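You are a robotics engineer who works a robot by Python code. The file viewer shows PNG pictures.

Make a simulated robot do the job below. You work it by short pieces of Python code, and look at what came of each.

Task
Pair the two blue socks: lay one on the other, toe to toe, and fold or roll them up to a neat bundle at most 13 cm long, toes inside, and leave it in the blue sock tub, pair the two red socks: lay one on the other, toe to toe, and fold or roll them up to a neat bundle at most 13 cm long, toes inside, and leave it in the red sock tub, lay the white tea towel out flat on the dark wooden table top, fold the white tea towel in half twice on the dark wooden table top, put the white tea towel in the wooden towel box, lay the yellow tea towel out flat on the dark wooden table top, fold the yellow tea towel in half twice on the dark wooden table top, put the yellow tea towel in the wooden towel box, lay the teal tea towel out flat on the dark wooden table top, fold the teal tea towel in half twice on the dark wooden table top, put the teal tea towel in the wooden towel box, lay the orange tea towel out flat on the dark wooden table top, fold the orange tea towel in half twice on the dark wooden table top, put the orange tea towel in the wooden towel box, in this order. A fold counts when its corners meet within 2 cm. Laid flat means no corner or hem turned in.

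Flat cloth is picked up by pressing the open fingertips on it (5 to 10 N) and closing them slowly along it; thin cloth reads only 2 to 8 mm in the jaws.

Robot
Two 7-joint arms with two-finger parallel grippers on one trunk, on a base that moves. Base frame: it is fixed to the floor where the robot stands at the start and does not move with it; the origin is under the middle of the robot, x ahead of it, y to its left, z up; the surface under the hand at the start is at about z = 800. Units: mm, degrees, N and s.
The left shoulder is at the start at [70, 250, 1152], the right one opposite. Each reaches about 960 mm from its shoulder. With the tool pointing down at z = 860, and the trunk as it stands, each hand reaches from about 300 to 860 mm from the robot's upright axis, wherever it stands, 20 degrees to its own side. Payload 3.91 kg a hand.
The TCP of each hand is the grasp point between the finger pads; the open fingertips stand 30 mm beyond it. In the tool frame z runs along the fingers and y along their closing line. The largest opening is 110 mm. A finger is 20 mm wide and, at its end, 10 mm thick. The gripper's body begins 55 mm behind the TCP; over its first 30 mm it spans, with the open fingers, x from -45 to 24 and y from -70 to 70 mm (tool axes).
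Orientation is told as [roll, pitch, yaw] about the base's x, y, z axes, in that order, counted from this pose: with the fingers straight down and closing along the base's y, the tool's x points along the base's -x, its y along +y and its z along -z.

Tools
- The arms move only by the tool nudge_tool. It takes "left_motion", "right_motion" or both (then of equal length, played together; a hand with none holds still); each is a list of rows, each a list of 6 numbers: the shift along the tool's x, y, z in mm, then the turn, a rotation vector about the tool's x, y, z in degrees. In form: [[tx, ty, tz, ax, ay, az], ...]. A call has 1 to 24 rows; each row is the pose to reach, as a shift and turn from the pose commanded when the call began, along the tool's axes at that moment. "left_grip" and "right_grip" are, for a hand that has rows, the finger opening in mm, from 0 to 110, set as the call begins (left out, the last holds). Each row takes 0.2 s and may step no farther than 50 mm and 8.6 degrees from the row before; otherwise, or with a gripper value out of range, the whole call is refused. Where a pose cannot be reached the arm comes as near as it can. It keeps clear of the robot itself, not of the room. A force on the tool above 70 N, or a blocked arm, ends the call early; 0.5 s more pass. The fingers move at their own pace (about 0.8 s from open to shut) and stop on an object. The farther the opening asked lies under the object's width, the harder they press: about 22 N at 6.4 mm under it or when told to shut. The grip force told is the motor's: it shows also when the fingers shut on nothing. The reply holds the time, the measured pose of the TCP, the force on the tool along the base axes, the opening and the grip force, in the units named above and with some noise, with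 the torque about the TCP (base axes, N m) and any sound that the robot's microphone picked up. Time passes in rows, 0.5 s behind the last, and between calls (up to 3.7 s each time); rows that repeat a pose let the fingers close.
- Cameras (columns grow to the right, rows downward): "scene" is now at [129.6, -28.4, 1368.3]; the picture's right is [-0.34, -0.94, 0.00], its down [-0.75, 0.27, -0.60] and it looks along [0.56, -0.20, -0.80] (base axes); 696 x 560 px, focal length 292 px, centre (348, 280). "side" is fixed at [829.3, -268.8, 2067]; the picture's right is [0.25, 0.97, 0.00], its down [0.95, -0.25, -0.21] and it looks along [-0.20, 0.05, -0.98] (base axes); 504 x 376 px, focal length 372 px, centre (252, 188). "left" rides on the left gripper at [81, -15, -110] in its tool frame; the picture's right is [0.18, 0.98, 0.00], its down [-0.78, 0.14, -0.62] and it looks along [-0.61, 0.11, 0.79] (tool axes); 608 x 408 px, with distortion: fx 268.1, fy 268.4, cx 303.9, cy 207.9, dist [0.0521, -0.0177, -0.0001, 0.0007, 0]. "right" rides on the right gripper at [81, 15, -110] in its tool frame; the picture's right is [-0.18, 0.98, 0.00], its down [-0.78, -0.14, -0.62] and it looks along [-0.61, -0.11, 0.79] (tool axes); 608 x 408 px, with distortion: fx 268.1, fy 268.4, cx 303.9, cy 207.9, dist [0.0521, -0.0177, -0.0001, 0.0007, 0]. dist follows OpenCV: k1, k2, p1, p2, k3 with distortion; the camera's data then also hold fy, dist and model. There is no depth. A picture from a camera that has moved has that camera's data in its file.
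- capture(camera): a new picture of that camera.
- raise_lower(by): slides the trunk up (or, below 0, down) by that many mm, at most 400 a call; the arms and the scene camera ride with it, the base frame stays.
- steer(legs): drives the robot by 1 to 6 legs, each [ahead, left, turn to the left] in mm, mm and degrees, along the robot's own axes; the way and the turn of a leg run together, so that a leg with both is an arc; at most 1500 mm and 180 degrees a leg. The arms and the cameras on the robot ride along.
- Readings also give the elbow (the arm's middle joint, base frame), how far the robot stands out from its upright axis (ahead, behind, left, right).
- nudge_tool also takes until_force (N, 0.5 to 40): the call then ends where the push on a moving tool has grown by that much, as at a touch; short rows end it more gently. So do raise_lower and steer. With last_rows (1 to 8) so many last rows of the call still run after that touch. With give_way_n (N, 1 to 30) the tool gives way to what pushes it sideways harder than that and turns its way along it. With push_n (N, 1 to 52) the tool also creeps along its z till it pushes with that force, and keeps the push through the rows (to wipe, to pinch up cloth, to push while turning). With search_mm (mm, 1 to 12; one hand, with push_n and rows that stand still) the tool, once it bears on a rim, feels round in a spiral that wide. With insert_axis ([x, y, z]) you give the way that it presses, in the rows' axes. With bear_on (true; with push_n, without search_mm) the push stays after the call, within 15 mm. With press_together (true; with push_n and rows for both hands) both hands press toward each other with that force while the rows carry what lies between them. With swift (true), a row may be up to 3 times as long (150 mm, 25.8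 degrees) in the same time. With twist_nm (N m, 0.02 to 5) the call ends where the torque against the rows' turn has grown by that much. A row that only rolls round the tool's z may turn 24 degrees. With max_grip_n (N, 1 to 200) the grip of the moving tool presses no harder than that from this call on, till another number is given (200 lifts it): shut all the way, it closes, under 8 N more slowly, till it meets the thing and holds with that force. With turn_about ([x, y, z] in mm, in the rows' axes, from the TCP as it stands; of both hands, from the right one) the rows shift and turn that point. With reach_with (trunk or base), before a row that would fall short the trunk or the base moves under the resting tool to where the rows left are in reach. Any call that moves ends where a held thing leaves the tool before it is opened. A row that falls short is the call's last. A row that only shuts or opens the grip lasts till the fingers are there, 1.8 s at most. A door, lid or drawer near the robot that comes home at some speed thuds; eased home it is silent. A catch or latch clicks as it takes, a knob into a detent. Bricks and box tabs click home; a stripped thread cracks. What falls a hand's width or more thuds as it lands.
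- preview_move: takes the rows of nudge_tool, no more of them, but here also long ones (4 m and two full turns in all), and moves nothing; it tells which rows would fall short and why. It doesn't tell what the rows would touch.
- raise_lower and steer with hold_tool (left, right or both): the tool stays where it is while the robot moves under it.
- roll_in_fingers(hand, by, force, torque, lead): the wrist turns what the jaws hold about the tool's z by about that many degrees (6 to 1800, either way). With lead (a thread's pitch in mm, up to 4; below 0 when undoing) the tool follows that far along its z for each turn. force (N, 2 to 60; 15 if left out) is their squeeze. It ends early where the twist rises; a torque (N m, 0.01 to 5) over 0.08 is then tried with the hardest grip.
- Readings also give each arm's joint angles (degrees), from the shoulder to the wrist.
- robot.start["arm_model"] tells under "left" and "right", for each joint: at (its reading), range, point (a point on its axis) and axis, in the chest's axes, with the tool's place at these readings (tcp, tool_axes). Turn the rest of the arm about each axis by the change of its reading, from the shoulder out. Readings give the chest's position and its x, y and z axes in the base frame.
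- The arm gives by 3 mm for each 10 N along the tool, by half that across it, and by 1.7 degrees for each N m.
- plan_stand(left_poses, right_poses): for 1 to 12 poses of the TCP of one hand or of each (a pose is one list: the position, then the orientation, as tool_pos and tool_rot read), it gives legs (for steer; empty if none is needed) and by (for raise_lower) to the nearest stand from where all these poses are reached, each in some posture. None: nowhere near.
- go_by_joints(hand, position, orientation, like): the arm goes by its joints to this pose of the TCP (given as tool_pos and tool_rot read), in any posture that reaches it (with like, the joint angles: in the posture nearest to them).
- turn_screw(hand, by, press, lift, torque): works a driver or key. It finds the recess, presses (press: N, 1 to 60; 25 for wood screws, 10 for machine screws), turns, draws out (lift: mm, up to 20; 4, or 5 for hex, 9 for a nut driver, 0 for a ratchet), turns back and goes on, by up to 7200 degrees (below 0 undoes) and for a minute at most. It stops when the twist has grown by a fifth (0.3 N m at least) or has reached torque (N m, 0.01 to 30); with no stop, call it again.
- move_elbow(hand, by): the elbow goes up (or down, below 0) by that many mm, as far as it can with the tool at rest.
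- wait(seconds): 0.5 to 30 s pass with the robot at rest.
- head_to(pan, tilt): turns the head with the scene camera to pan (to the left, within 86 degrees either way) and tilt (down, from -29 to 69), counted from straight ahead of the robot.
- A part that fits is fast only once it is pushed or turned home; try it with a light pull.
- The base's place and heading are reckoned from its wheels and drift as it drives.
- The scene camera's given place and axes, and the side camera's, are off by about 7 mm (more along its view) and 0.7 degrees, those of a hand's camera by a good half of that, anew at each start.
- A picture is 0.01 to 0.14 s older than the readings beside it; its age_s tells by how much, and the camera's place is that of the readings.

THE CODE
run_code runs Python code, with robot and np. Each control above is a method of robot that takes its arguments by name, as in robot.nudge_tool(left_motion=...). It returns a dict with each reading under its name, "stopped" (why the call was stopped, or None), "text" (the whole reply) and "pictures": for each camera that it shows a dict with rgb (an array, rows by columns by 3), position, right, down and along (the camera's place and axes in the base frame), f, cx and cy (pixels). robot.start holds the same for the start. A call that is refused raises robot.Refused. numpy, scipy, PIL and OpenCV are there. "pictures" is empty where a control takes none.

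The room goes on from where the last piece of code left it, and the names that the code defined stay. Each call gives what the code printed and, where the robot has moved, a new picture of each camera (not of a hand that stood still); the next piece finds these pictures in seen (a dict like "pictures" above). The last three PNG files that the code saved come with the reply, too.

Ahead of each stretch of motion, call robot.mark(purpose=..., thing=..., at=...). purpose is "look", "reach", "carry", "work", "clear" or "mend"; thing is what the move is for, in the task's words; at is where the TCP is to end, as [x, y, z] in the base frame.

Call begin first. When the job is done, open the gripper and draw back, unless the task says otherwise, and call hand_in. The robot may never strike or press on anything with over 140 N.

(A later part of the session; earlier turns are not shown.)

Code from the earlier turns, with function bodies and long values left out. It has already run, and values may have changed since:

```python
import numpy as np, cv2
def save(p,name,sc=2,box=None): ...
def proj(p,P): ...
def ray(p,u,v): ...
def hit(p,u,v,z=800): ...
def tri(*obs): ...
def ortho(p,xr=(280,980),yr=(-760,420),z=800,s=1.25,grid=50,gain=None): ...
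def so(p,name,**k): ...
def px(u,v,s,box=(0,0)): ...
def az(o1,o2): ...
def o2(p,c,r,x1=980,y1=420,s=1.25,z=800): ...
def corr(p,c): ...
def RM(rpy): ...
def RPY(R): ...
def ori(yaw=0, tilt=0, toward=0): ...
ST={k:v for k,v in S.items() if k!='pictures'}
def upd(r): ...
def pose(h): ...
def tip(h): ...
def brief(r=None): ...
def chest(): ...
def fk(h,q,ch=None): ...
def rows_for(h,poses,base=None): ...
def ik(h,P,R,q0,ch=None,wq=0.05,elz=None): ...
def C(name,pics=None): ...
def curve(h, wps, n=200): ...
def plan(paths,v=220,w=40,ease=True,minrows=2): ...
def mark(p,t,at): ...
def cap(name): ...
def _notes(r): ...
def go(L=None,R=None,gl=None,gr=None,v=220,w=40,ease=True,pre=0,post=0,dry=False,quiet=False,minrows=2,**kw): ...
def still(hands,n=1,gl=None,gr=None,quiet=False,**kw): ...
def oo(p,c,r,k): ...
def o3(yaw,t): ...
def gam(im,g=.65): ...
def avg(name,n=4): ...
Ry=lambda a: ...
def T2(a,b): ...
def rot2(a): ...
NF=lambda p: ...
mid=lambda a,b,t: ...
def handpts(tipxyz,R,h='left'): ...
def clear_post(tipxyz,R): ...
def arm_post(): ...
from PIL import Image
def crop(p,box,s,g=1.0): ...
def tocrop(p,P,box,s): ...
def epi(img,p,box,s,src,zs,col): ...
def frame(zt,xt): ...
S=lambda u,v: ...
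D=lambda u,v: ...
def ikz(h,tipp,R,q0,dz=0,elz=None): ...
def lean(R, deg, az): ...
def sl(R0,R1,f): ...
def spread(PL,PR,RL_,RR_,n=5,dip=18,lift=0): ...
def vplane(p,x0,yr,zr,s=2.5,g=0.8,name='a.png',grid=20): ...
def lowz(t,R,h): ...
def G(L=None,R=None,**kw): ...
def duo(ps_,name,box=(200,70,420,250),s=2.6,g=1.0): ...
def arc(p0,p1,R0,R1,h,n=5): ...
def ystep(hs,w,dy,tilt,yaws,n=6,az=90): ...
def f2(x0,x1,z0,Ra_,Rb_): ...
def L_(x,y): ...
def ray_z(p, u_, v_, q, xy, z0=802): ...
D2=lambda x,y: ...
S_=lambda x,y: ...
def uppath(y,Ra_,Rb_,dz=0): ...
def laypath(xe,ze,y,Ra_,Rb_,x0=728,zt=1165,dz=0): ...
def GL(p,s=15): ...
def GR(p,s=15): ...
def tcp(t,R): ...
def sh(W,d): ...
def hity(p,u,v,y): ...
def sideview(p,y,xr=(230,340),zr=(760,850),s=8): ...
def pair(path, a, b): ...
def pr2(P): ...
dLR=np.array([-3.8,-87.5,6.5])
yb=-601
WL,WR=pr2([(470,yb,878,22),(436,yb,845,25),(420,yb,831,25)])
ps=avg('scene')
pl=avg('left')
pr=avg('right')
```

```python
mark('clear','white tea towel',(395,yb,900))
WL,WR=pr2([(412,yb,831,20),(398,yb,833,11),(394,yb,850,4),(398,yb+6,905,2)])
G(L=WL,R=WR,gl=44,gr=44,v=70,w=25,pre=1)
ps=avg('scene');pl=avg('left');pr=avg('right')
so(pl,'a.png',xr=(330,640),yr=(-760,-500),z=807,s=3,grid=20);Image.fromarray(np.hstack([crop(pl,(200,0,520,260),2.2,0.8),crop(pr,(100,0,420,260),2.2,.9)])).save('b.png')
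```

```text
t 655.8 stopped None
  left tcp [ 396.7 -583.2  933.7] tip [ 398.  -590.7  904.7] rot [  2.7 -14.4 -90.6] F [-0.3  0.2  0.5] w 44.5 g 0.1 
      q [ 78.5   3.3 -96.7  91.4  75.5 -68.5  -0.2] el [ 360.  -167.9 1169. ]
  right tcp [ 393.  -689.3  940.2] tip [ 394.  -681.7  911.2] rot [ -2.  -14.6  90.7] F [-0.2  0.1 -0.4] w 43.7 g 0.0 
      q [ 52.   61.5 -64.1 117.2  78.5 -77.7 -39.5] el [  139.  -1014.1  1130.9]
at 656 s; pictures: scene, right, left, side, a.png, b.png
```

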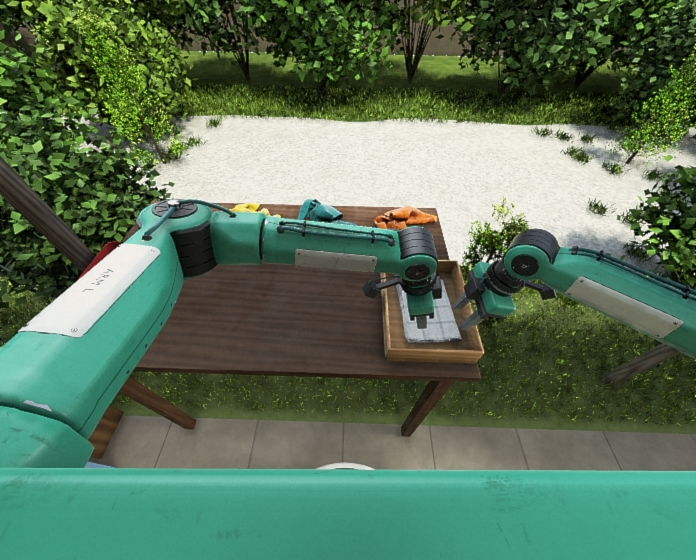

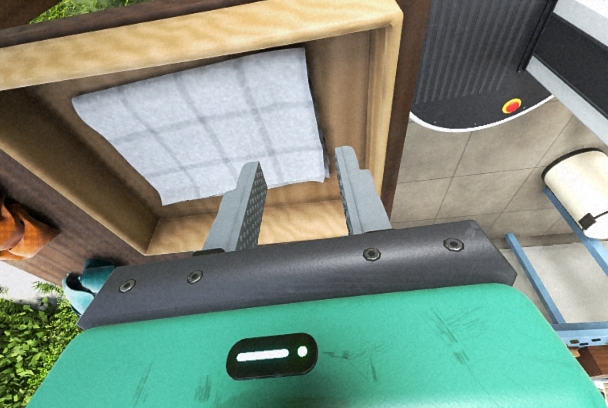

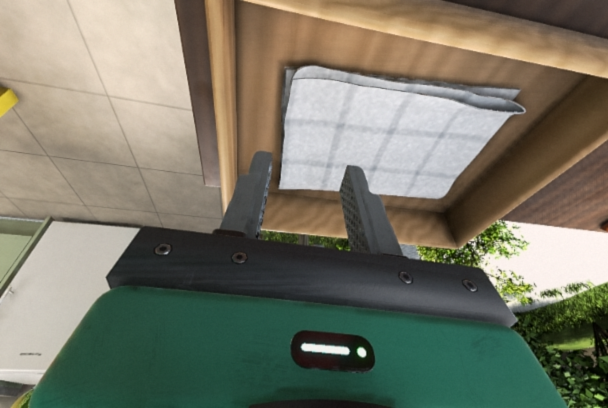

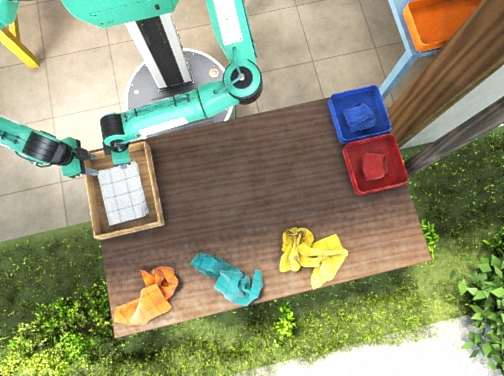

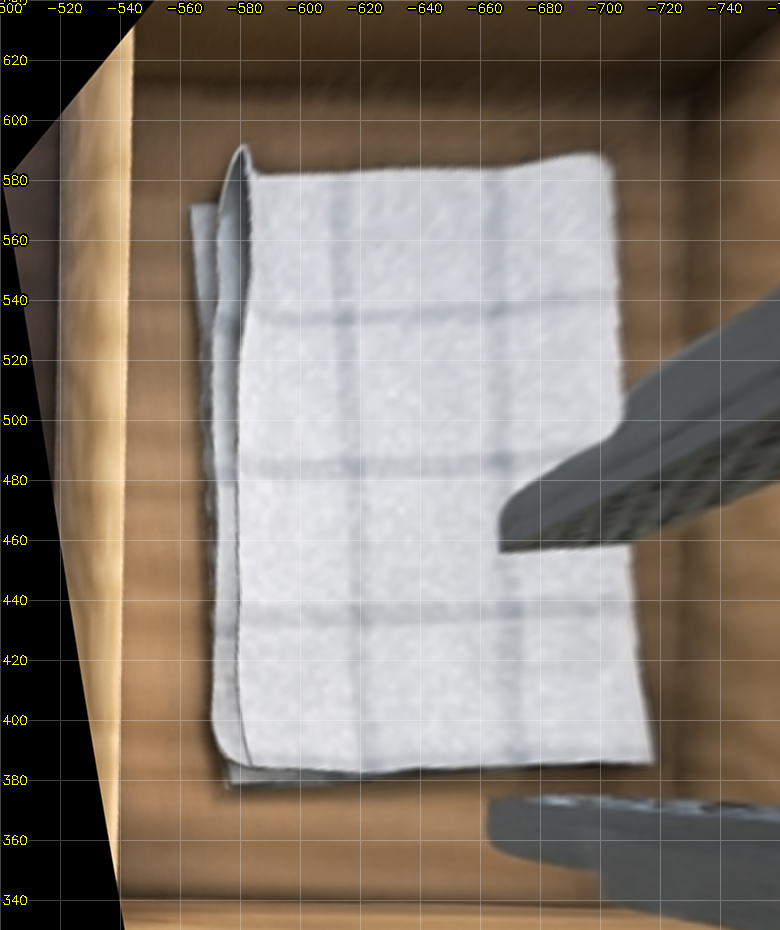

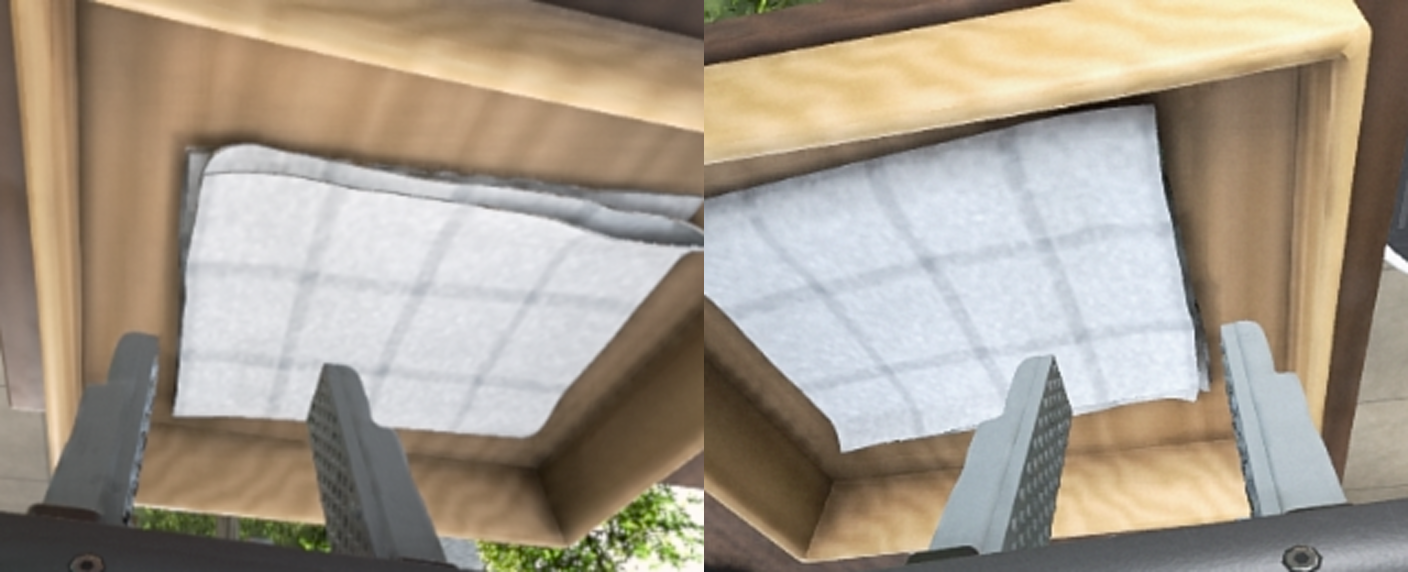

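```python
Image.fromarray(np.hstack([crop(pl,(470,60,550,140),8,0.8),crop(pr,(125,165,205,245),8,.9)])).save('b.png')
P,e=tri((pl,524.5,111),(pr,163.5,205));print(P,e,hit(pl,519,89,804))
```

```text
[ 572.3 -570.3  828.8] [2.1915292140770255, 2.1915292140768963] [ 573.  -564.4  804. ]
at 656 s; pictures: b.png
```

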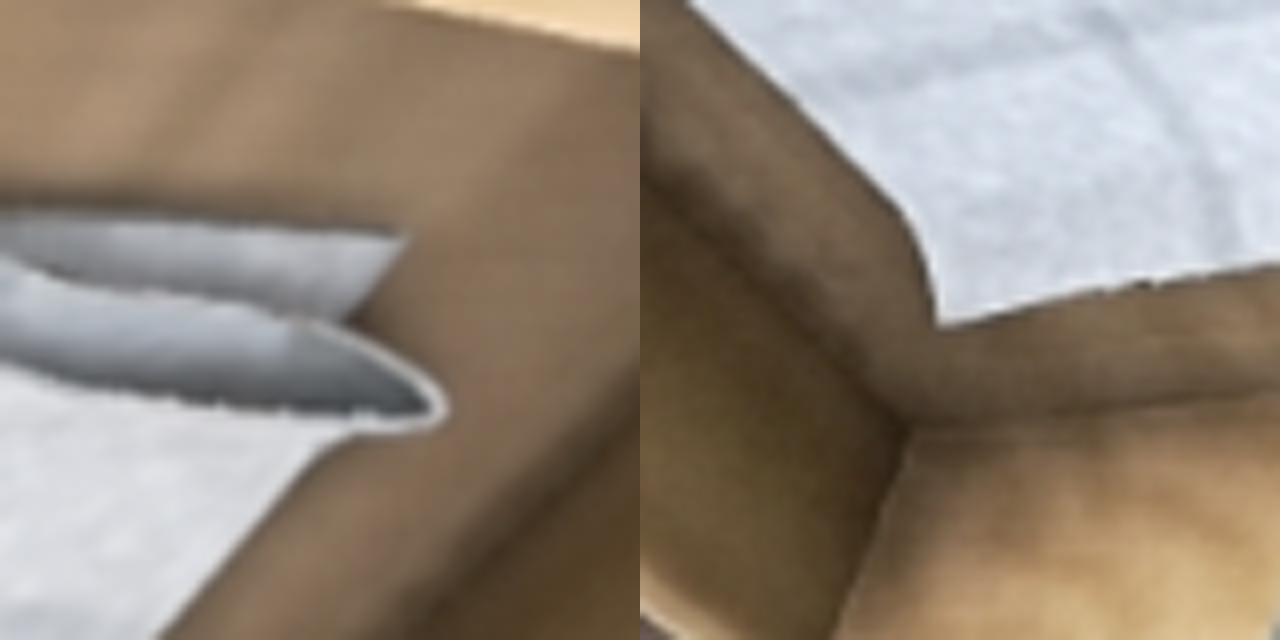

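```python
LP=ori(-90,8,90)
mark('work','white tea towel',(563,-574,806))
G(L=[((500,-606,880),ori(-90,3,-90)),((560,-610,835),LP),((563,-598,817),LP),((563,-577,809),LP)],
  R=[((405,-680,950),GR(0,10)),((425,-665,980),ori(100)),((440,-655,990),ori(108)),((450,-650,995),ori(115))],gl=6,v=140,quiet=True)
still(['left'],2,push_n=4,quiet=True);print(tip('left'),ST['left_wrist_force'])
mark('clear','white tea towel',(520,-520,960))
G(L=[((563,-573,825),LP),((550,-565,890),ori(-88,3,90)),((520,-530,950),ori(-80))],gl=34,v=160)
ps=avg('scene');pl=avg('left');pr=avg('right')
so(pl,'a.png',xr=(330,640),yr=(-760,-500),z=807,s=3,grid=20);save(ps,'b.png',5,(350,220,520,380))
```

```text
Traceback (most recent call last):
  File "code239", line 3, in <module>
    G(L=[((500,-606,880),ori(-90,3,-90)),((560,-610,835),LP),((563,-598,817),LP),((563,-577,809),LP)],
    ~^^^^^^^^^^^^^^^^^^^^^^^^^^^^^^^^^^^^^^^^^^^^^^^^^^^^^^^^^^^^^^^^^^^^^^^^^^^^^^^^^^^^^^^^^^^^^^^^^
  File "code121", line 6, in G
    if 'every row' not in r['text']: raise RuntimeError(r['text'][:700])
                                     ^^^^^^^^^^^^^^^^^^^^^^^^^^^^^^^^^^^
RuntimeError: left hand would fall short: row 7, 8, 9, 10 (row 7: joint 2 at its end (1 is at the shoulder); short by 13.0 mm and 2.0 degrees; the last pose is in reach with the trunk moved by -50.0 mm; with reach_with the robot looks for a place from which the rows are in reach)
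right hand would fall short: row 9, 10 (row 9: the arm would meet the other arm; short by 11.0 mm and 5.0 degrees; another posture of the arm reaches the last pose; with reach_with the robot looks for a place from which the rows are in reach)
at 656 s; pictures: scene, side
```

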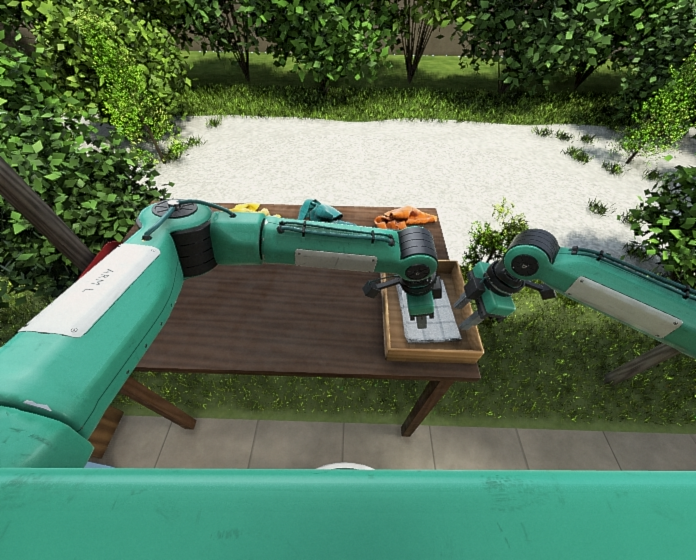

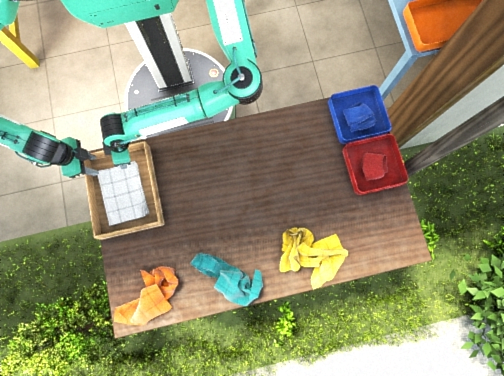

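```python
RP=ori(90,10,90)
mark('work','white tea towel',(560,-576,813))
G(R=[((480,-650,890),GR(2,13)),((552,-614,845),RP),((560,-600,824),RP),((560,-578,816),RP)],
  L=[((420,-480,950),ori(-75,8,-90)),((455,-370,975),ori(-55)),((470,-320,980),ori(-42)),((480,-285,980),ori(-30))],gr=6,gl=34,v=170,quiet=True)
still(['right'],2,push_n=4,quiet=True);print(tip('right'),ST['right_wrist_force'])
mark('clear','white tea towel',(480,-620,970))
G(R=[((560,-575,832),RP),((540,-590,900),ori(95,8,90)),((490,-620,970),ori(110))],gr=34,v=170)
ps=avg('scene');pl=avg('left');pr=avg('right')
so(pr,'a.png',xr=(330,640),yr=(-760,-500),z=814,s=3,grid=20);save(ps,'b.png',5,(350,220,520,380))
```

```text
[ 560.8 -577.2  818.3] [-0.8, -1.2, 4.4]
t 661.9 stopped None
  left tcp [ 481.6 -285.7 1008.2] tip [ 481.4 -285.7  978.2] rot [ -0.2   0.4 -30.1] F [0.  0.3 0.3] w 33.5 g 0.0 
      q [ 87.3  34.9 -93.8 100.4  87.  -85.2  35.4] el [ 306.9   42.  1232.8]
  right tcp [ 489.2 -620.5  997.6] tip [ 489.2 -620.5  967.6] rot [  0.   -0.1 109.6] F [-0.4  0.2 -0.3] w 34.6 g 0.1 
      q [ 68.6  40.6 -70.1 101.1  75.  -98.1 -52.9] el [ 267.  -917.2 1142.1]
at 662 s; pictures: scene, right, left, side, a.png, b.png
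```

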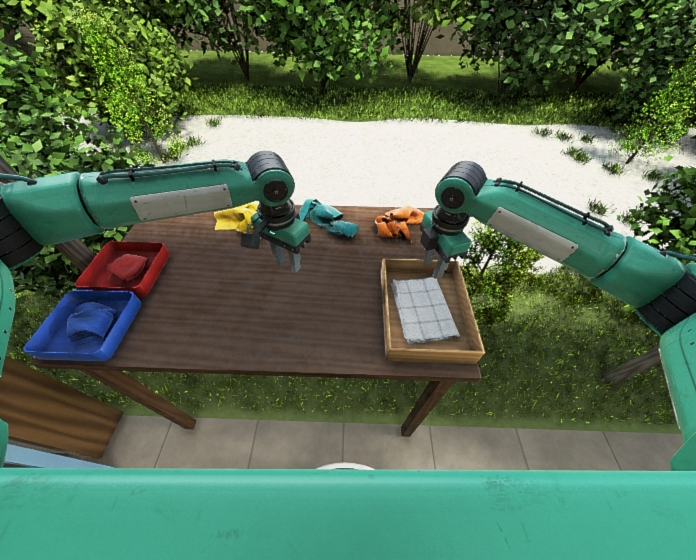

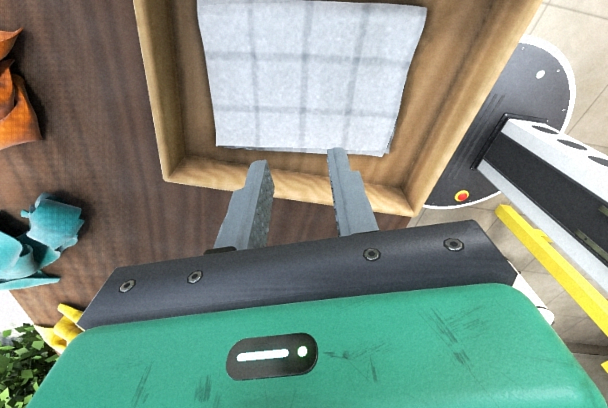

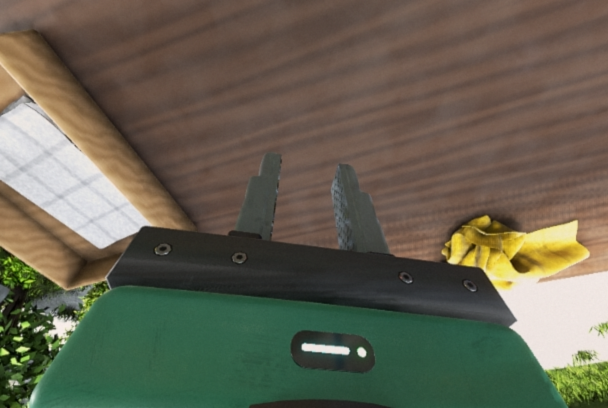

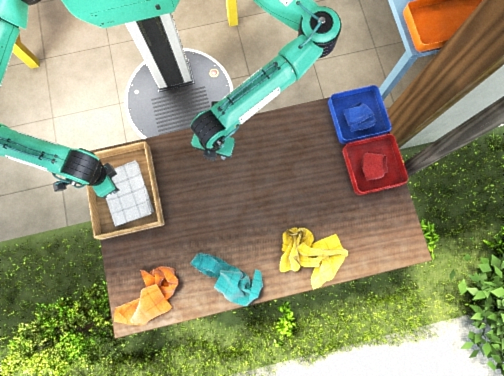

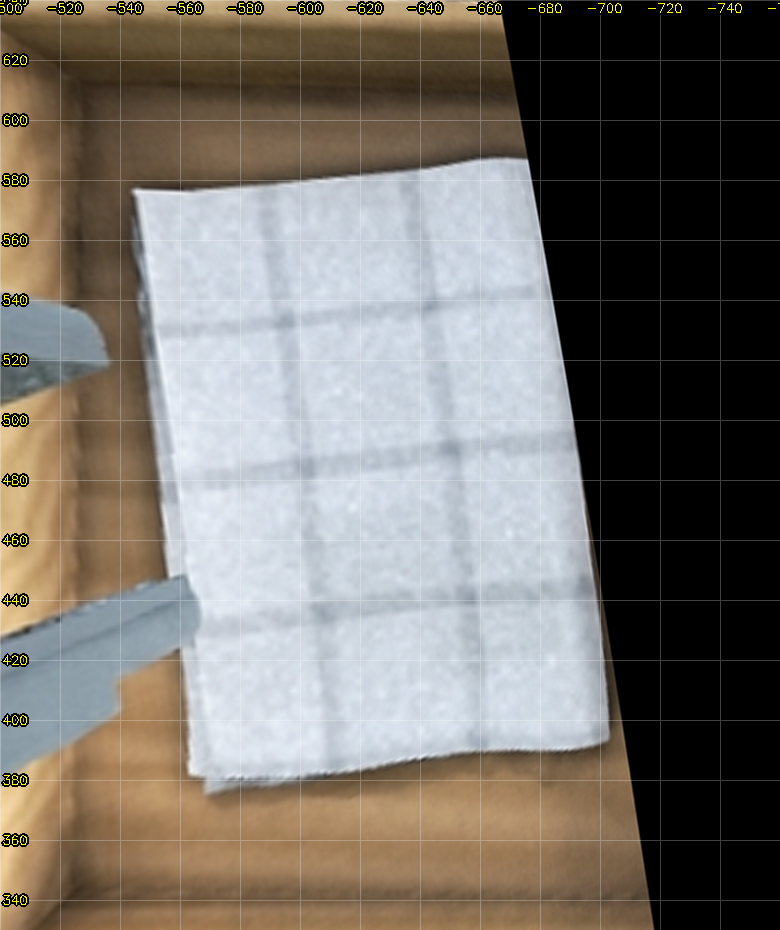

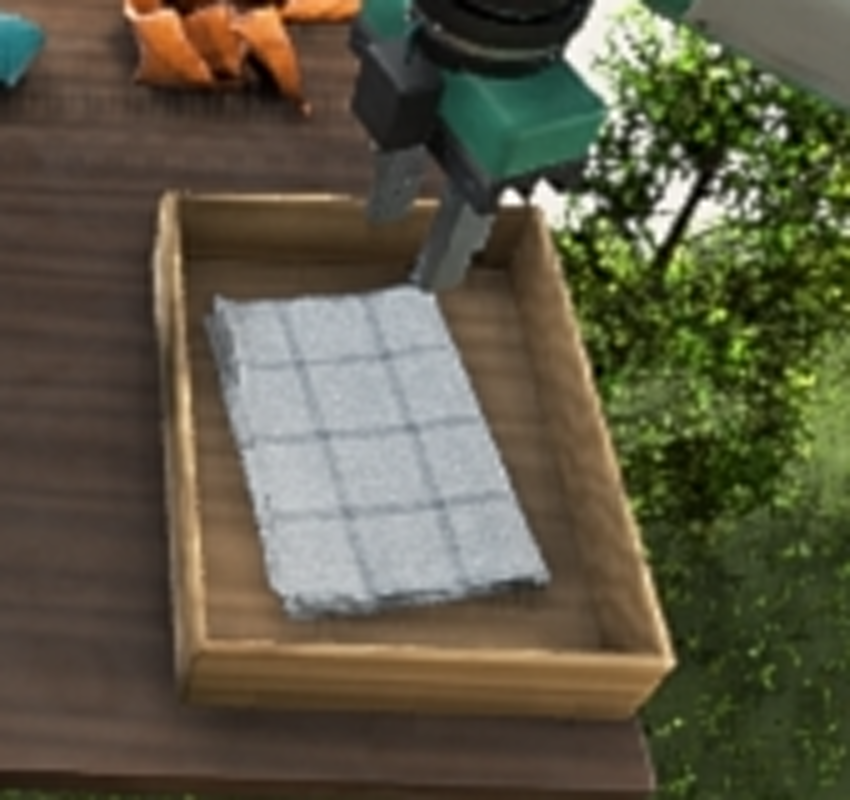

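```python
pd=avg('side',8);ps=avg('scene',8)
so(pd,'a.png',xr=(700,980),yr=(-500,100),z=808,s=2.4,grid=50)
so(ps,'b.png',xr=(700,980),yr=(-500,100),z=805,s=2.4,grid=50)
save(pl,'c.png',6,(430,200,608,300))
```

```text
at 662 s; pictures: a.png, b.png, c.png
```

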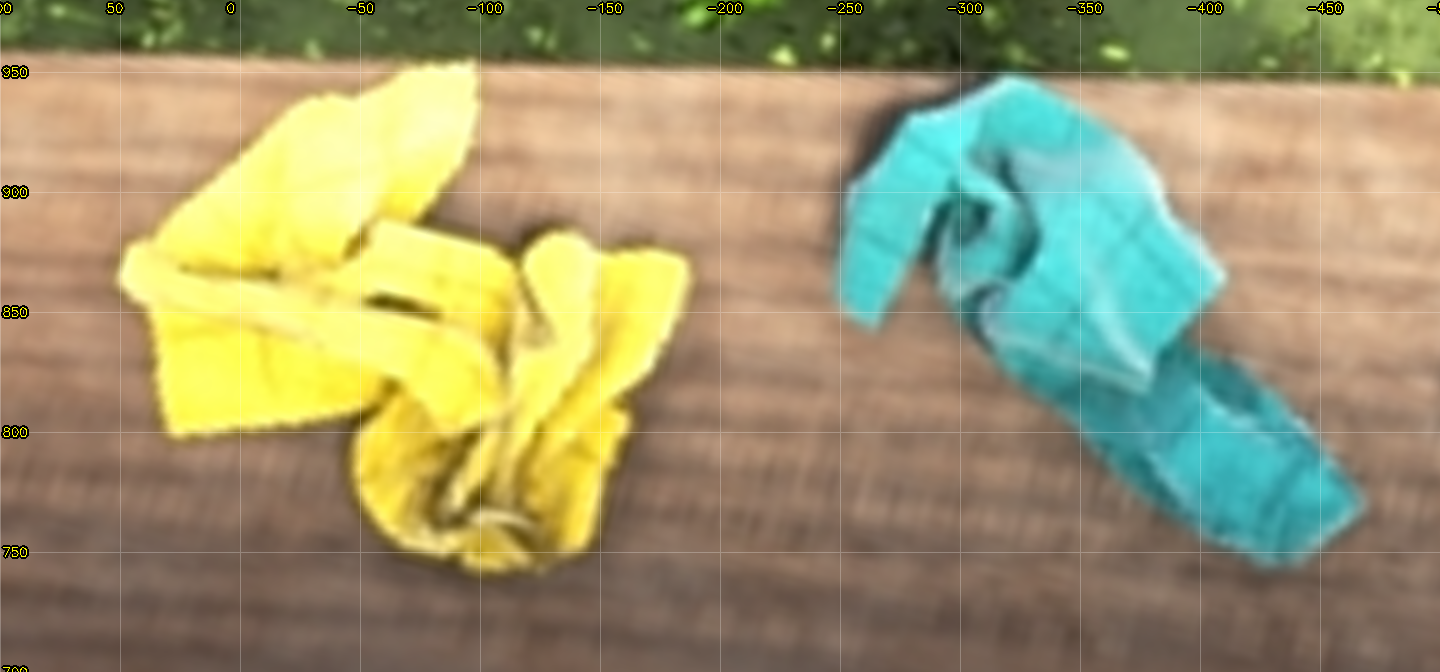

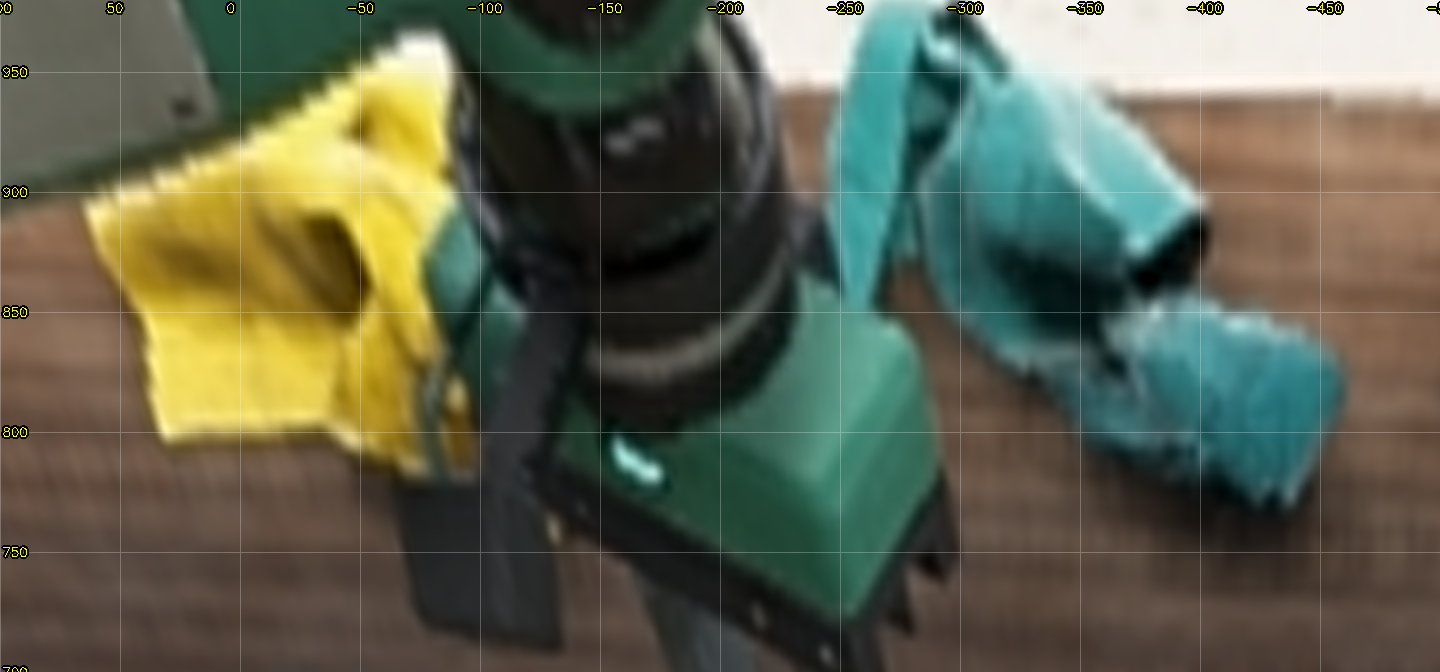

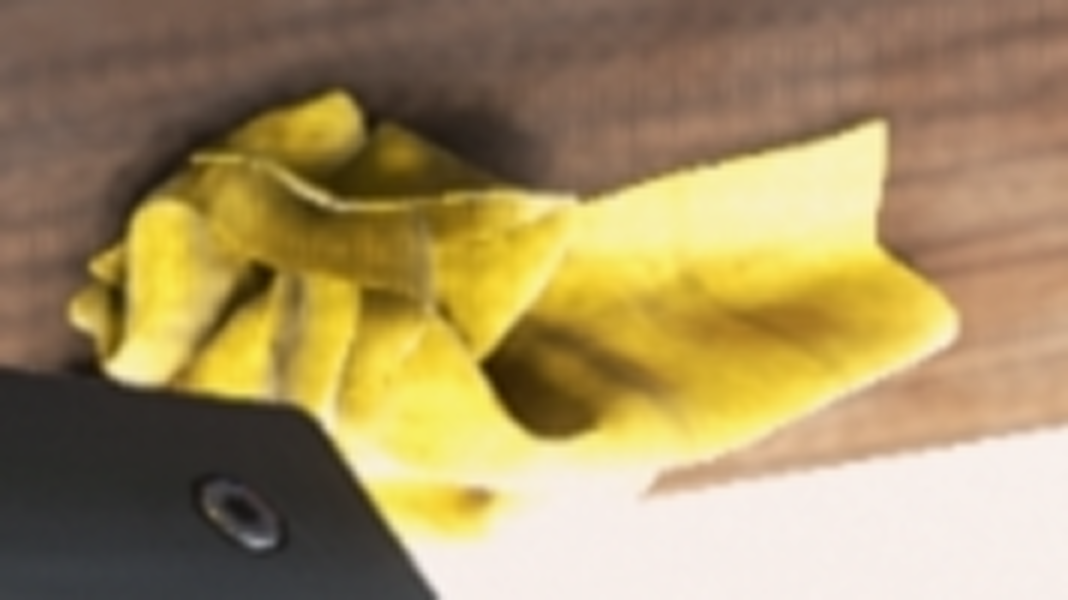

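```python
mark('reach','yellow tea towel',(807,22,800))
upd(robot.steer(legs=[[156,222,0]]));print(ST['robot x, y, heading'],ST['stopped'])
LY=ori(-128,4,-38)
G(L=[((730,-5,925),ori(-85)),((806,23,850),LY)],R=[((620,-400,1000),lean(ori(100),30,90)),((600,-380,1020),o3(90,60))],gl=32,gr=50,v=200,w=50)
pl=avg('left')
so(pl,'a.png',xr=(760,880),yr=(-50,70),z=801,s=7,grid=10);save(pl,'b.png',2)
```

```text
[48.9, -204.6, 0.5] None
t 667.4 stopped None
  left tcp [803.9  23.3 880.9] tip [805.6  22.1 851. ] rot [   4.     0.1 -128. ] F [-0.1  0.   0.5] w 33.5 g 0.0 
      q [ 77.8  26.2 -95.6  58.5  86.4 -70.8 -95. ] el [ 478.9  209.  1171. ]
  right tcp [ 599.7 -408.1 1035.2] tip [ 599.6 -382.1 1020.2] rot [  0.1 -60.   90.1] F [0.9 0.1 0. ] w 50.4 g 0.1 
      q [ 42.1  56.8 -44.9 104.9 117.9 -63.7 -62.5] el [ 290.3 -777.  1088.9]
at 667 s; pictures: scene, right, left, side, a.png, b.png
```

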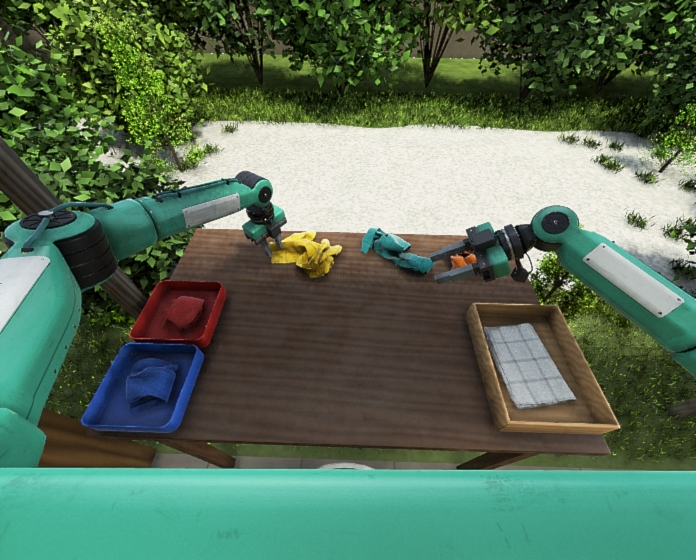

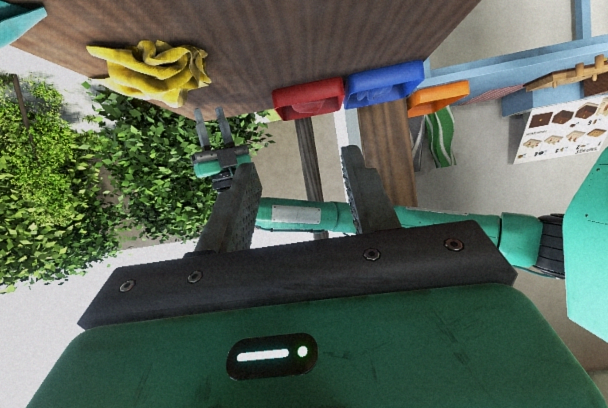

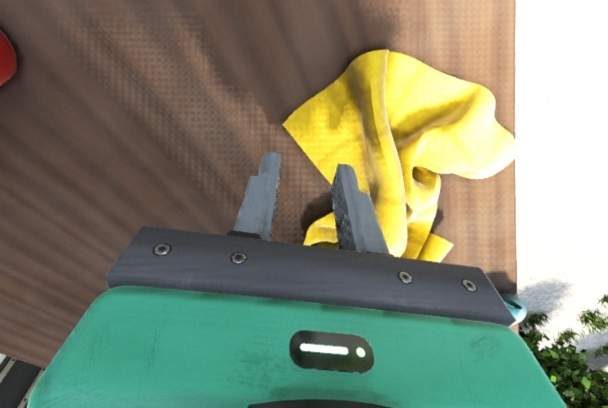

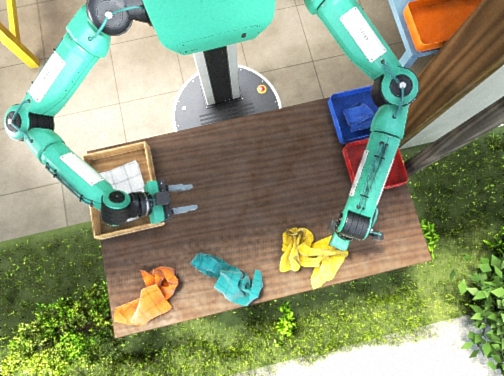

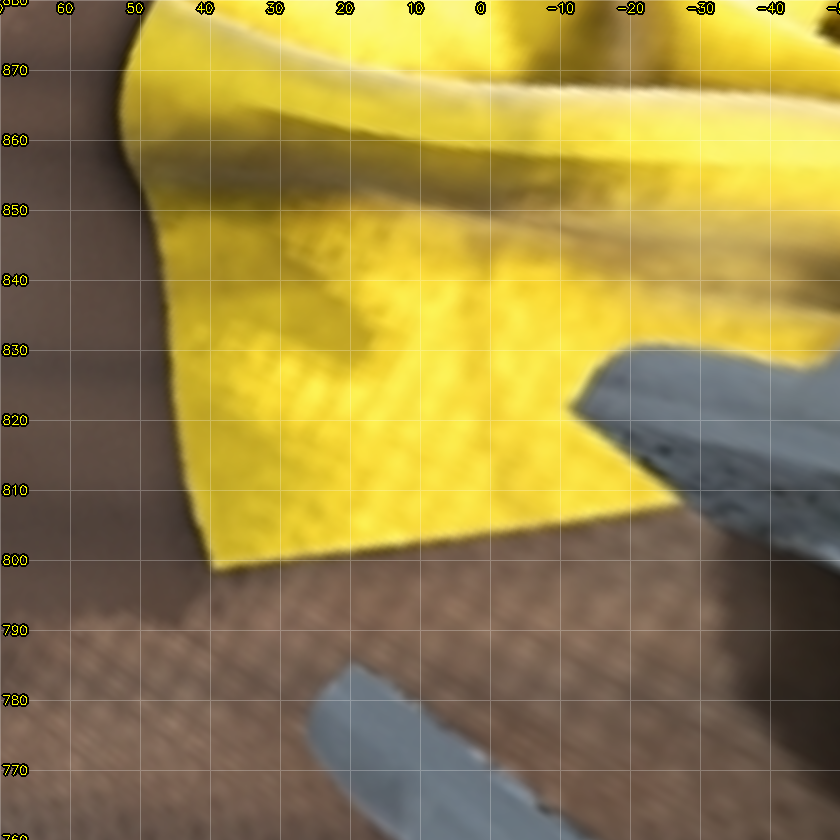

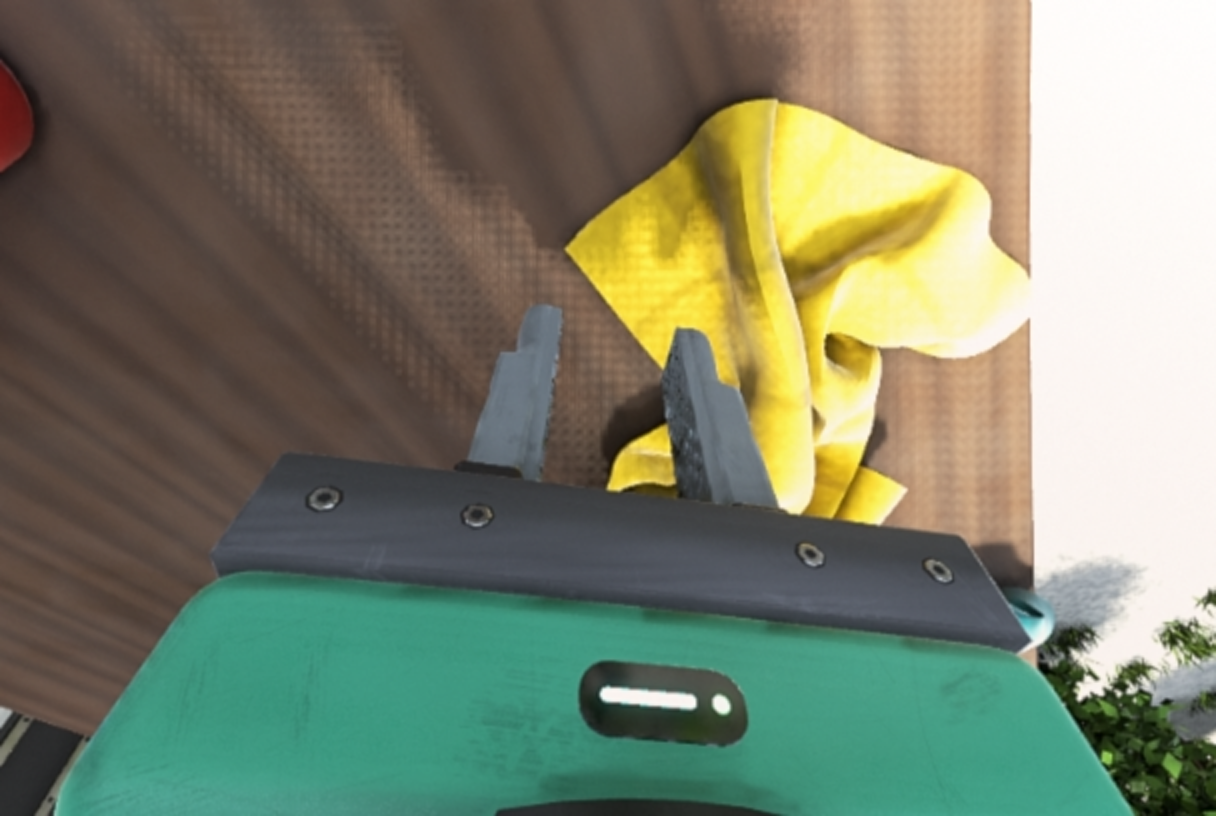

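```python
LY=ori(-127,2,-37)
G(L=[((807.5,33,820),LY),((807.5,33,805),LY)],v=90,quiet=True)
still(['left'],4,push_n=6)
still(['left'],5,gl=0,push_n=6)
pl=avg('left');save(pl,'b.png',4,(200,60,450,250))
```

```text
t 670.4 stopped None
  left tcp [806.9  33.9 829.6] tip [807.8  33.3 799.6] rot [   2.1    0.1 -127.2] F [1.2 2.6 6.8] w 33.3 g 0.1 
      q [ 73.5  22.9 -95.2  50.1  85.6 -69.1 -98.8] el [ 479.9  188.1 1142. ]
  right tcp [ 598.7 -407.5 1035.3] tip [ 598.8 -381.5 1020.3] rot [  0.1 -60.   89.7] F [0.7 0.3 0.4] w 50.4 g 0.1 
      q [ 42.   56.9 -44.9 105.2 117.7 -63.3 -62. ] el [ 289.9 -777.8 1089. ]
t 672.0 stopped None
  left tcp [808.   32.1 830.1] tip [809.   31.4 800.1] rot [   2.3    0.1 -127.3] F [ 1.5 -1.7  6.2] w 2.1 g 22.0 
      q [ 73.5  22.8 -95.1  50.2  85.6 -68.9 -98.8] el [ 480.   187.1 1142. ]
  right tcp [ 599.1 -407.9 1035.5] tip [ 599.2 -381.9 1020.5] rot [  0.1 -60.   89.6] F [ 0.8  0.1 -0.3] w 50.4 g 0.2 
      q [ 42.   56.9 -44.9 105.2 117.7 -63.2 -62. ] el [ 289.9 -777.8 1089. ]
at 672 s; pictures: scene, left, side, b.png
```

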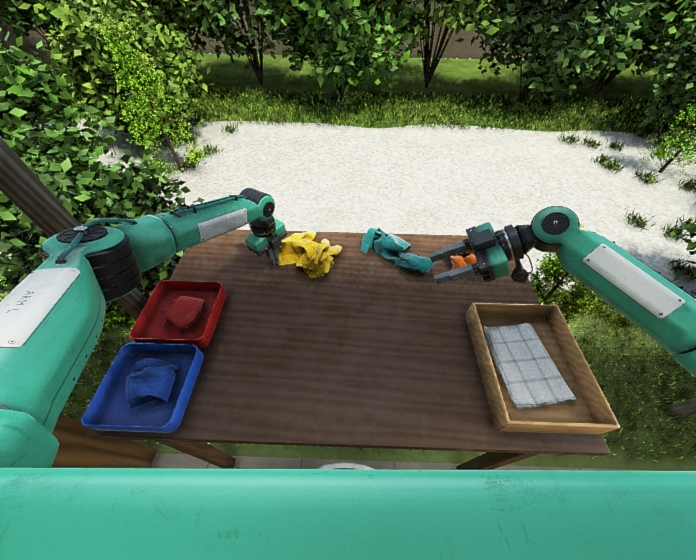

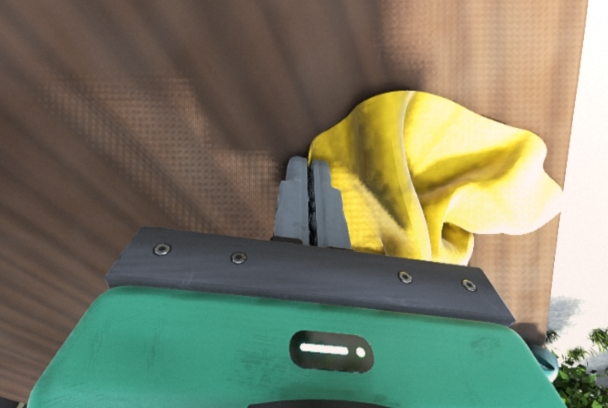

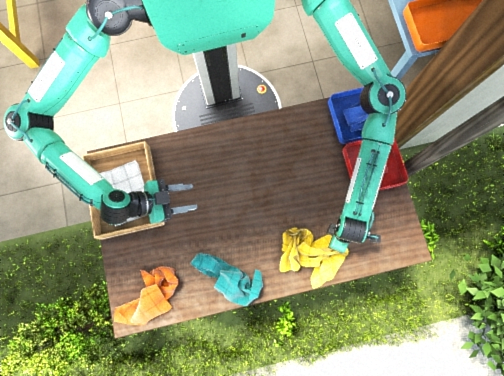

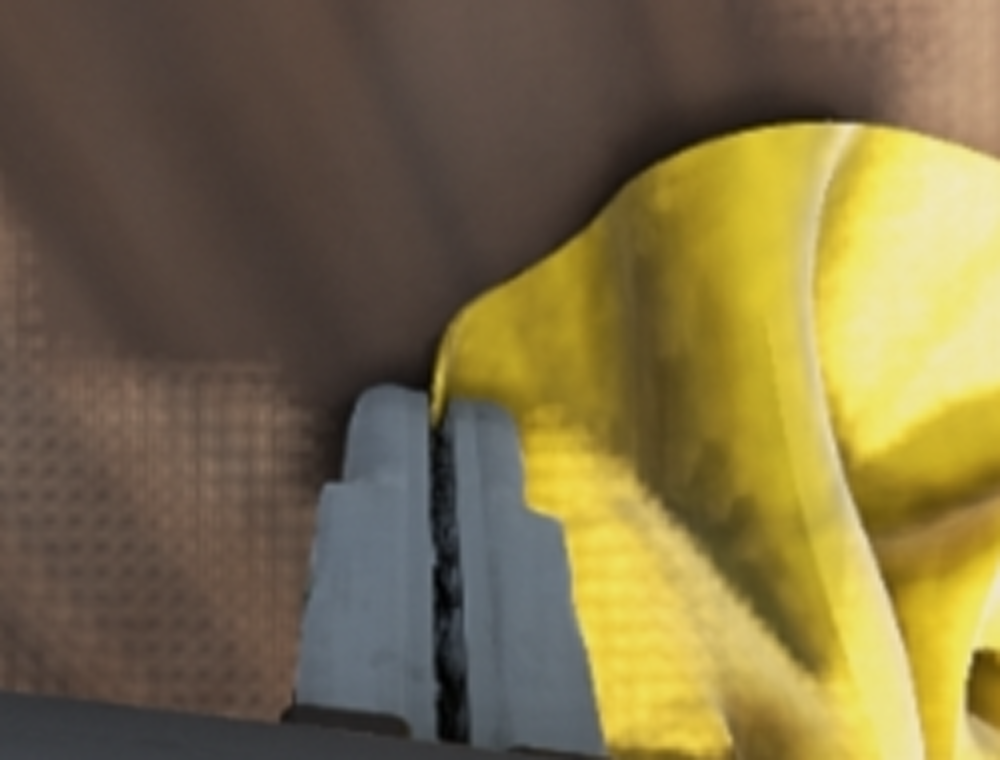

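```python
mark('work','yellow tea towel',(630,-90,1275))
G(L=[((800,15,880),ori(-122)),((745,-45,1080),GL(4,4)@RM([0,0,0]).T@RM([0,0,0]) if False else lean(ori(-105),6,0)),((660,-85,1230),GL(10,6)),((635,-90,1280),GL(12,8))],v=230,w=45)
upd(robot.wait(seconds=1.0))
ps=avg('scene',2);pr=avg('right',2);pl=avg('left',2);pd=avg('side',2)
save(ps,'a.png',3.5,(180,40,420,330));save(pr,'b.png',3,(150,0,450,330))
```

```text
t 675.2 stopped None
  left tcp [ 630.4  -85.8 1307.4] tip [ 636.4  -89.9 1278.3] rot [ 11.8  -7.7 -91.4] F [0.2 0.  0. ] w 1.8 g 21.8 
      q [109.5  34.  -79.   97.9 101.8 -97.  -23.9] el [ 440.8  257.9 1368. ]
  right tcp [ 599.4 -407.5 1035. ] tip [ 599.5 -381.5 1020. ] rot [  0.2 -60.   89.6] F [0.5 0.  0.3] w 50.4 g 0.1 
      q [ 42.   56.9 -44.9 105.2 117.7 -63.3 -62. ] el [ 289.9 -777.8 1089. ]
at 679 s; pictures: scene, left, side, a.png, b.png
```

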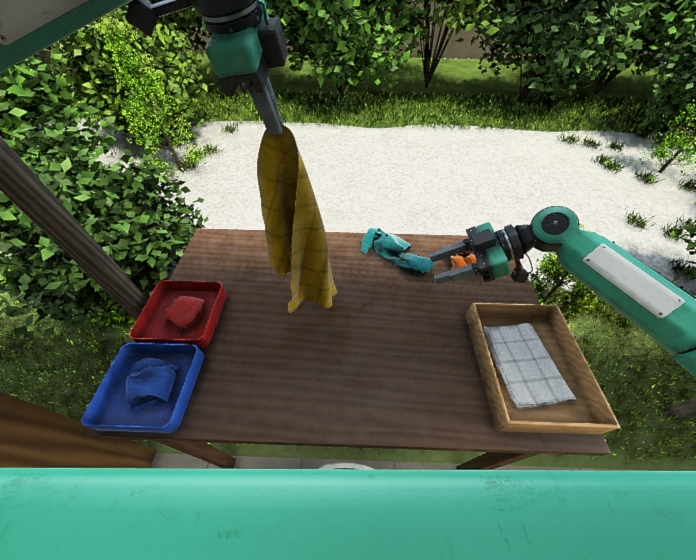

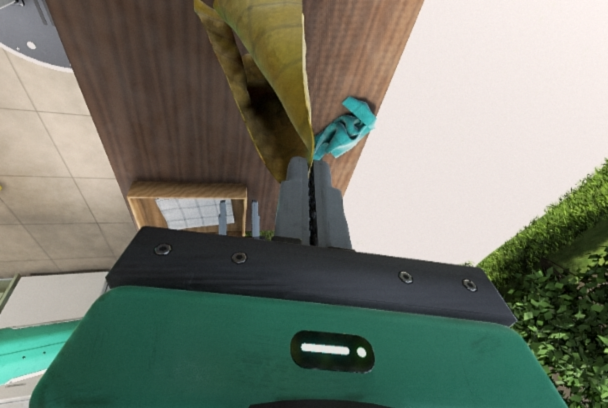

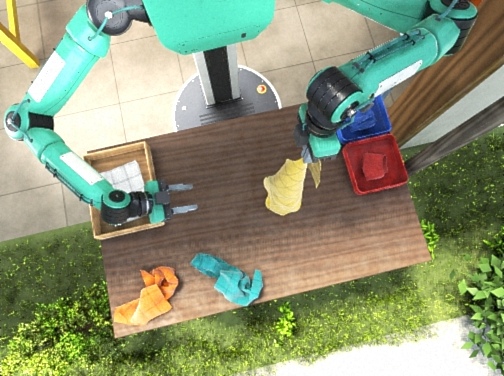

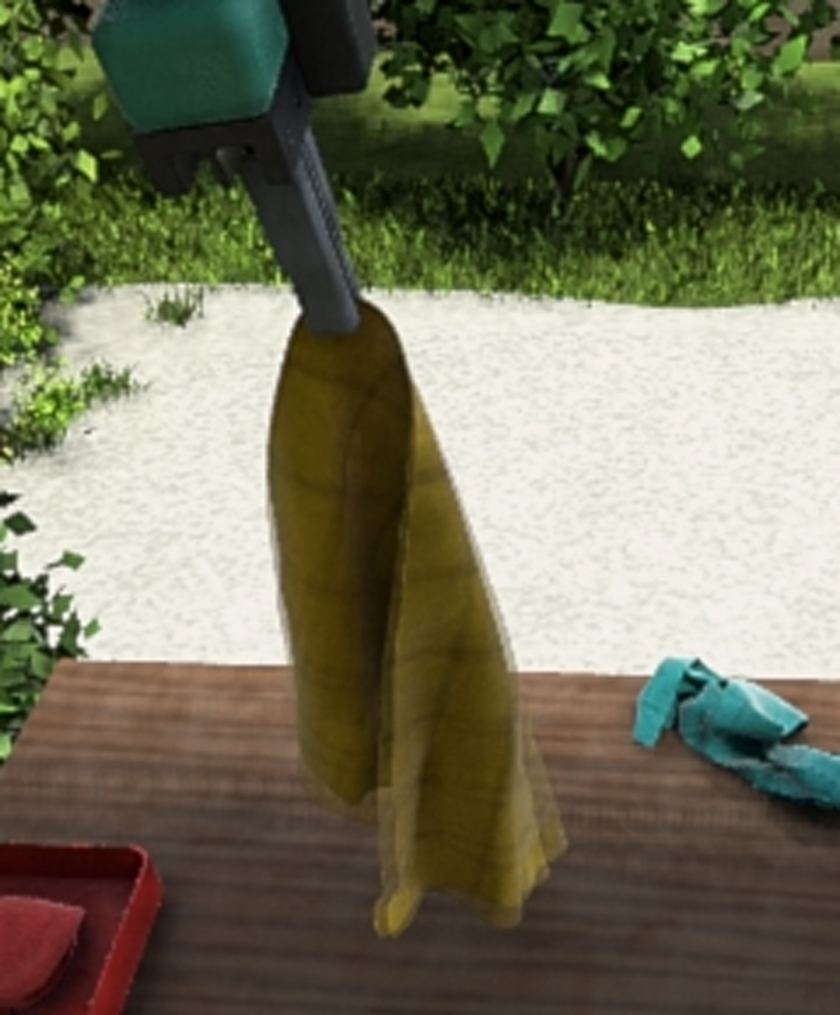

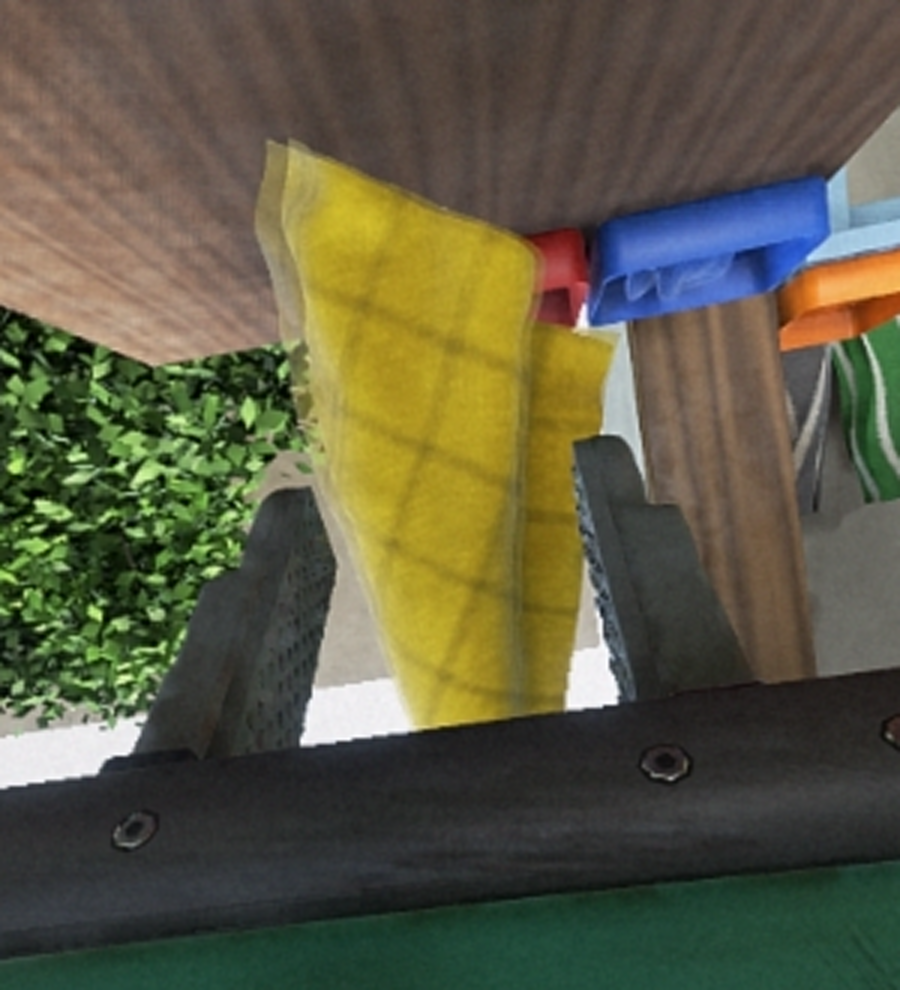

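```python
for i in range(4): _=cap('scene')
ps=cap('scene');pr=cap('right');pl=cap('left');pd=cap('side')
Image.fromarray(np.hstack([crop(ps,(240,110,360,330),4.5,.6),crop(pr,(220,30,380,250),4.5,.8)])).save('a.png')
Image.fromarray(np.hstack([crop(pl,(170,0,340,180),4,.6),crop(pd,(250,140,340,230),8,1.3)])).save('b.png')
```

```text
at 683 s; pictures: a.png, b.png
```

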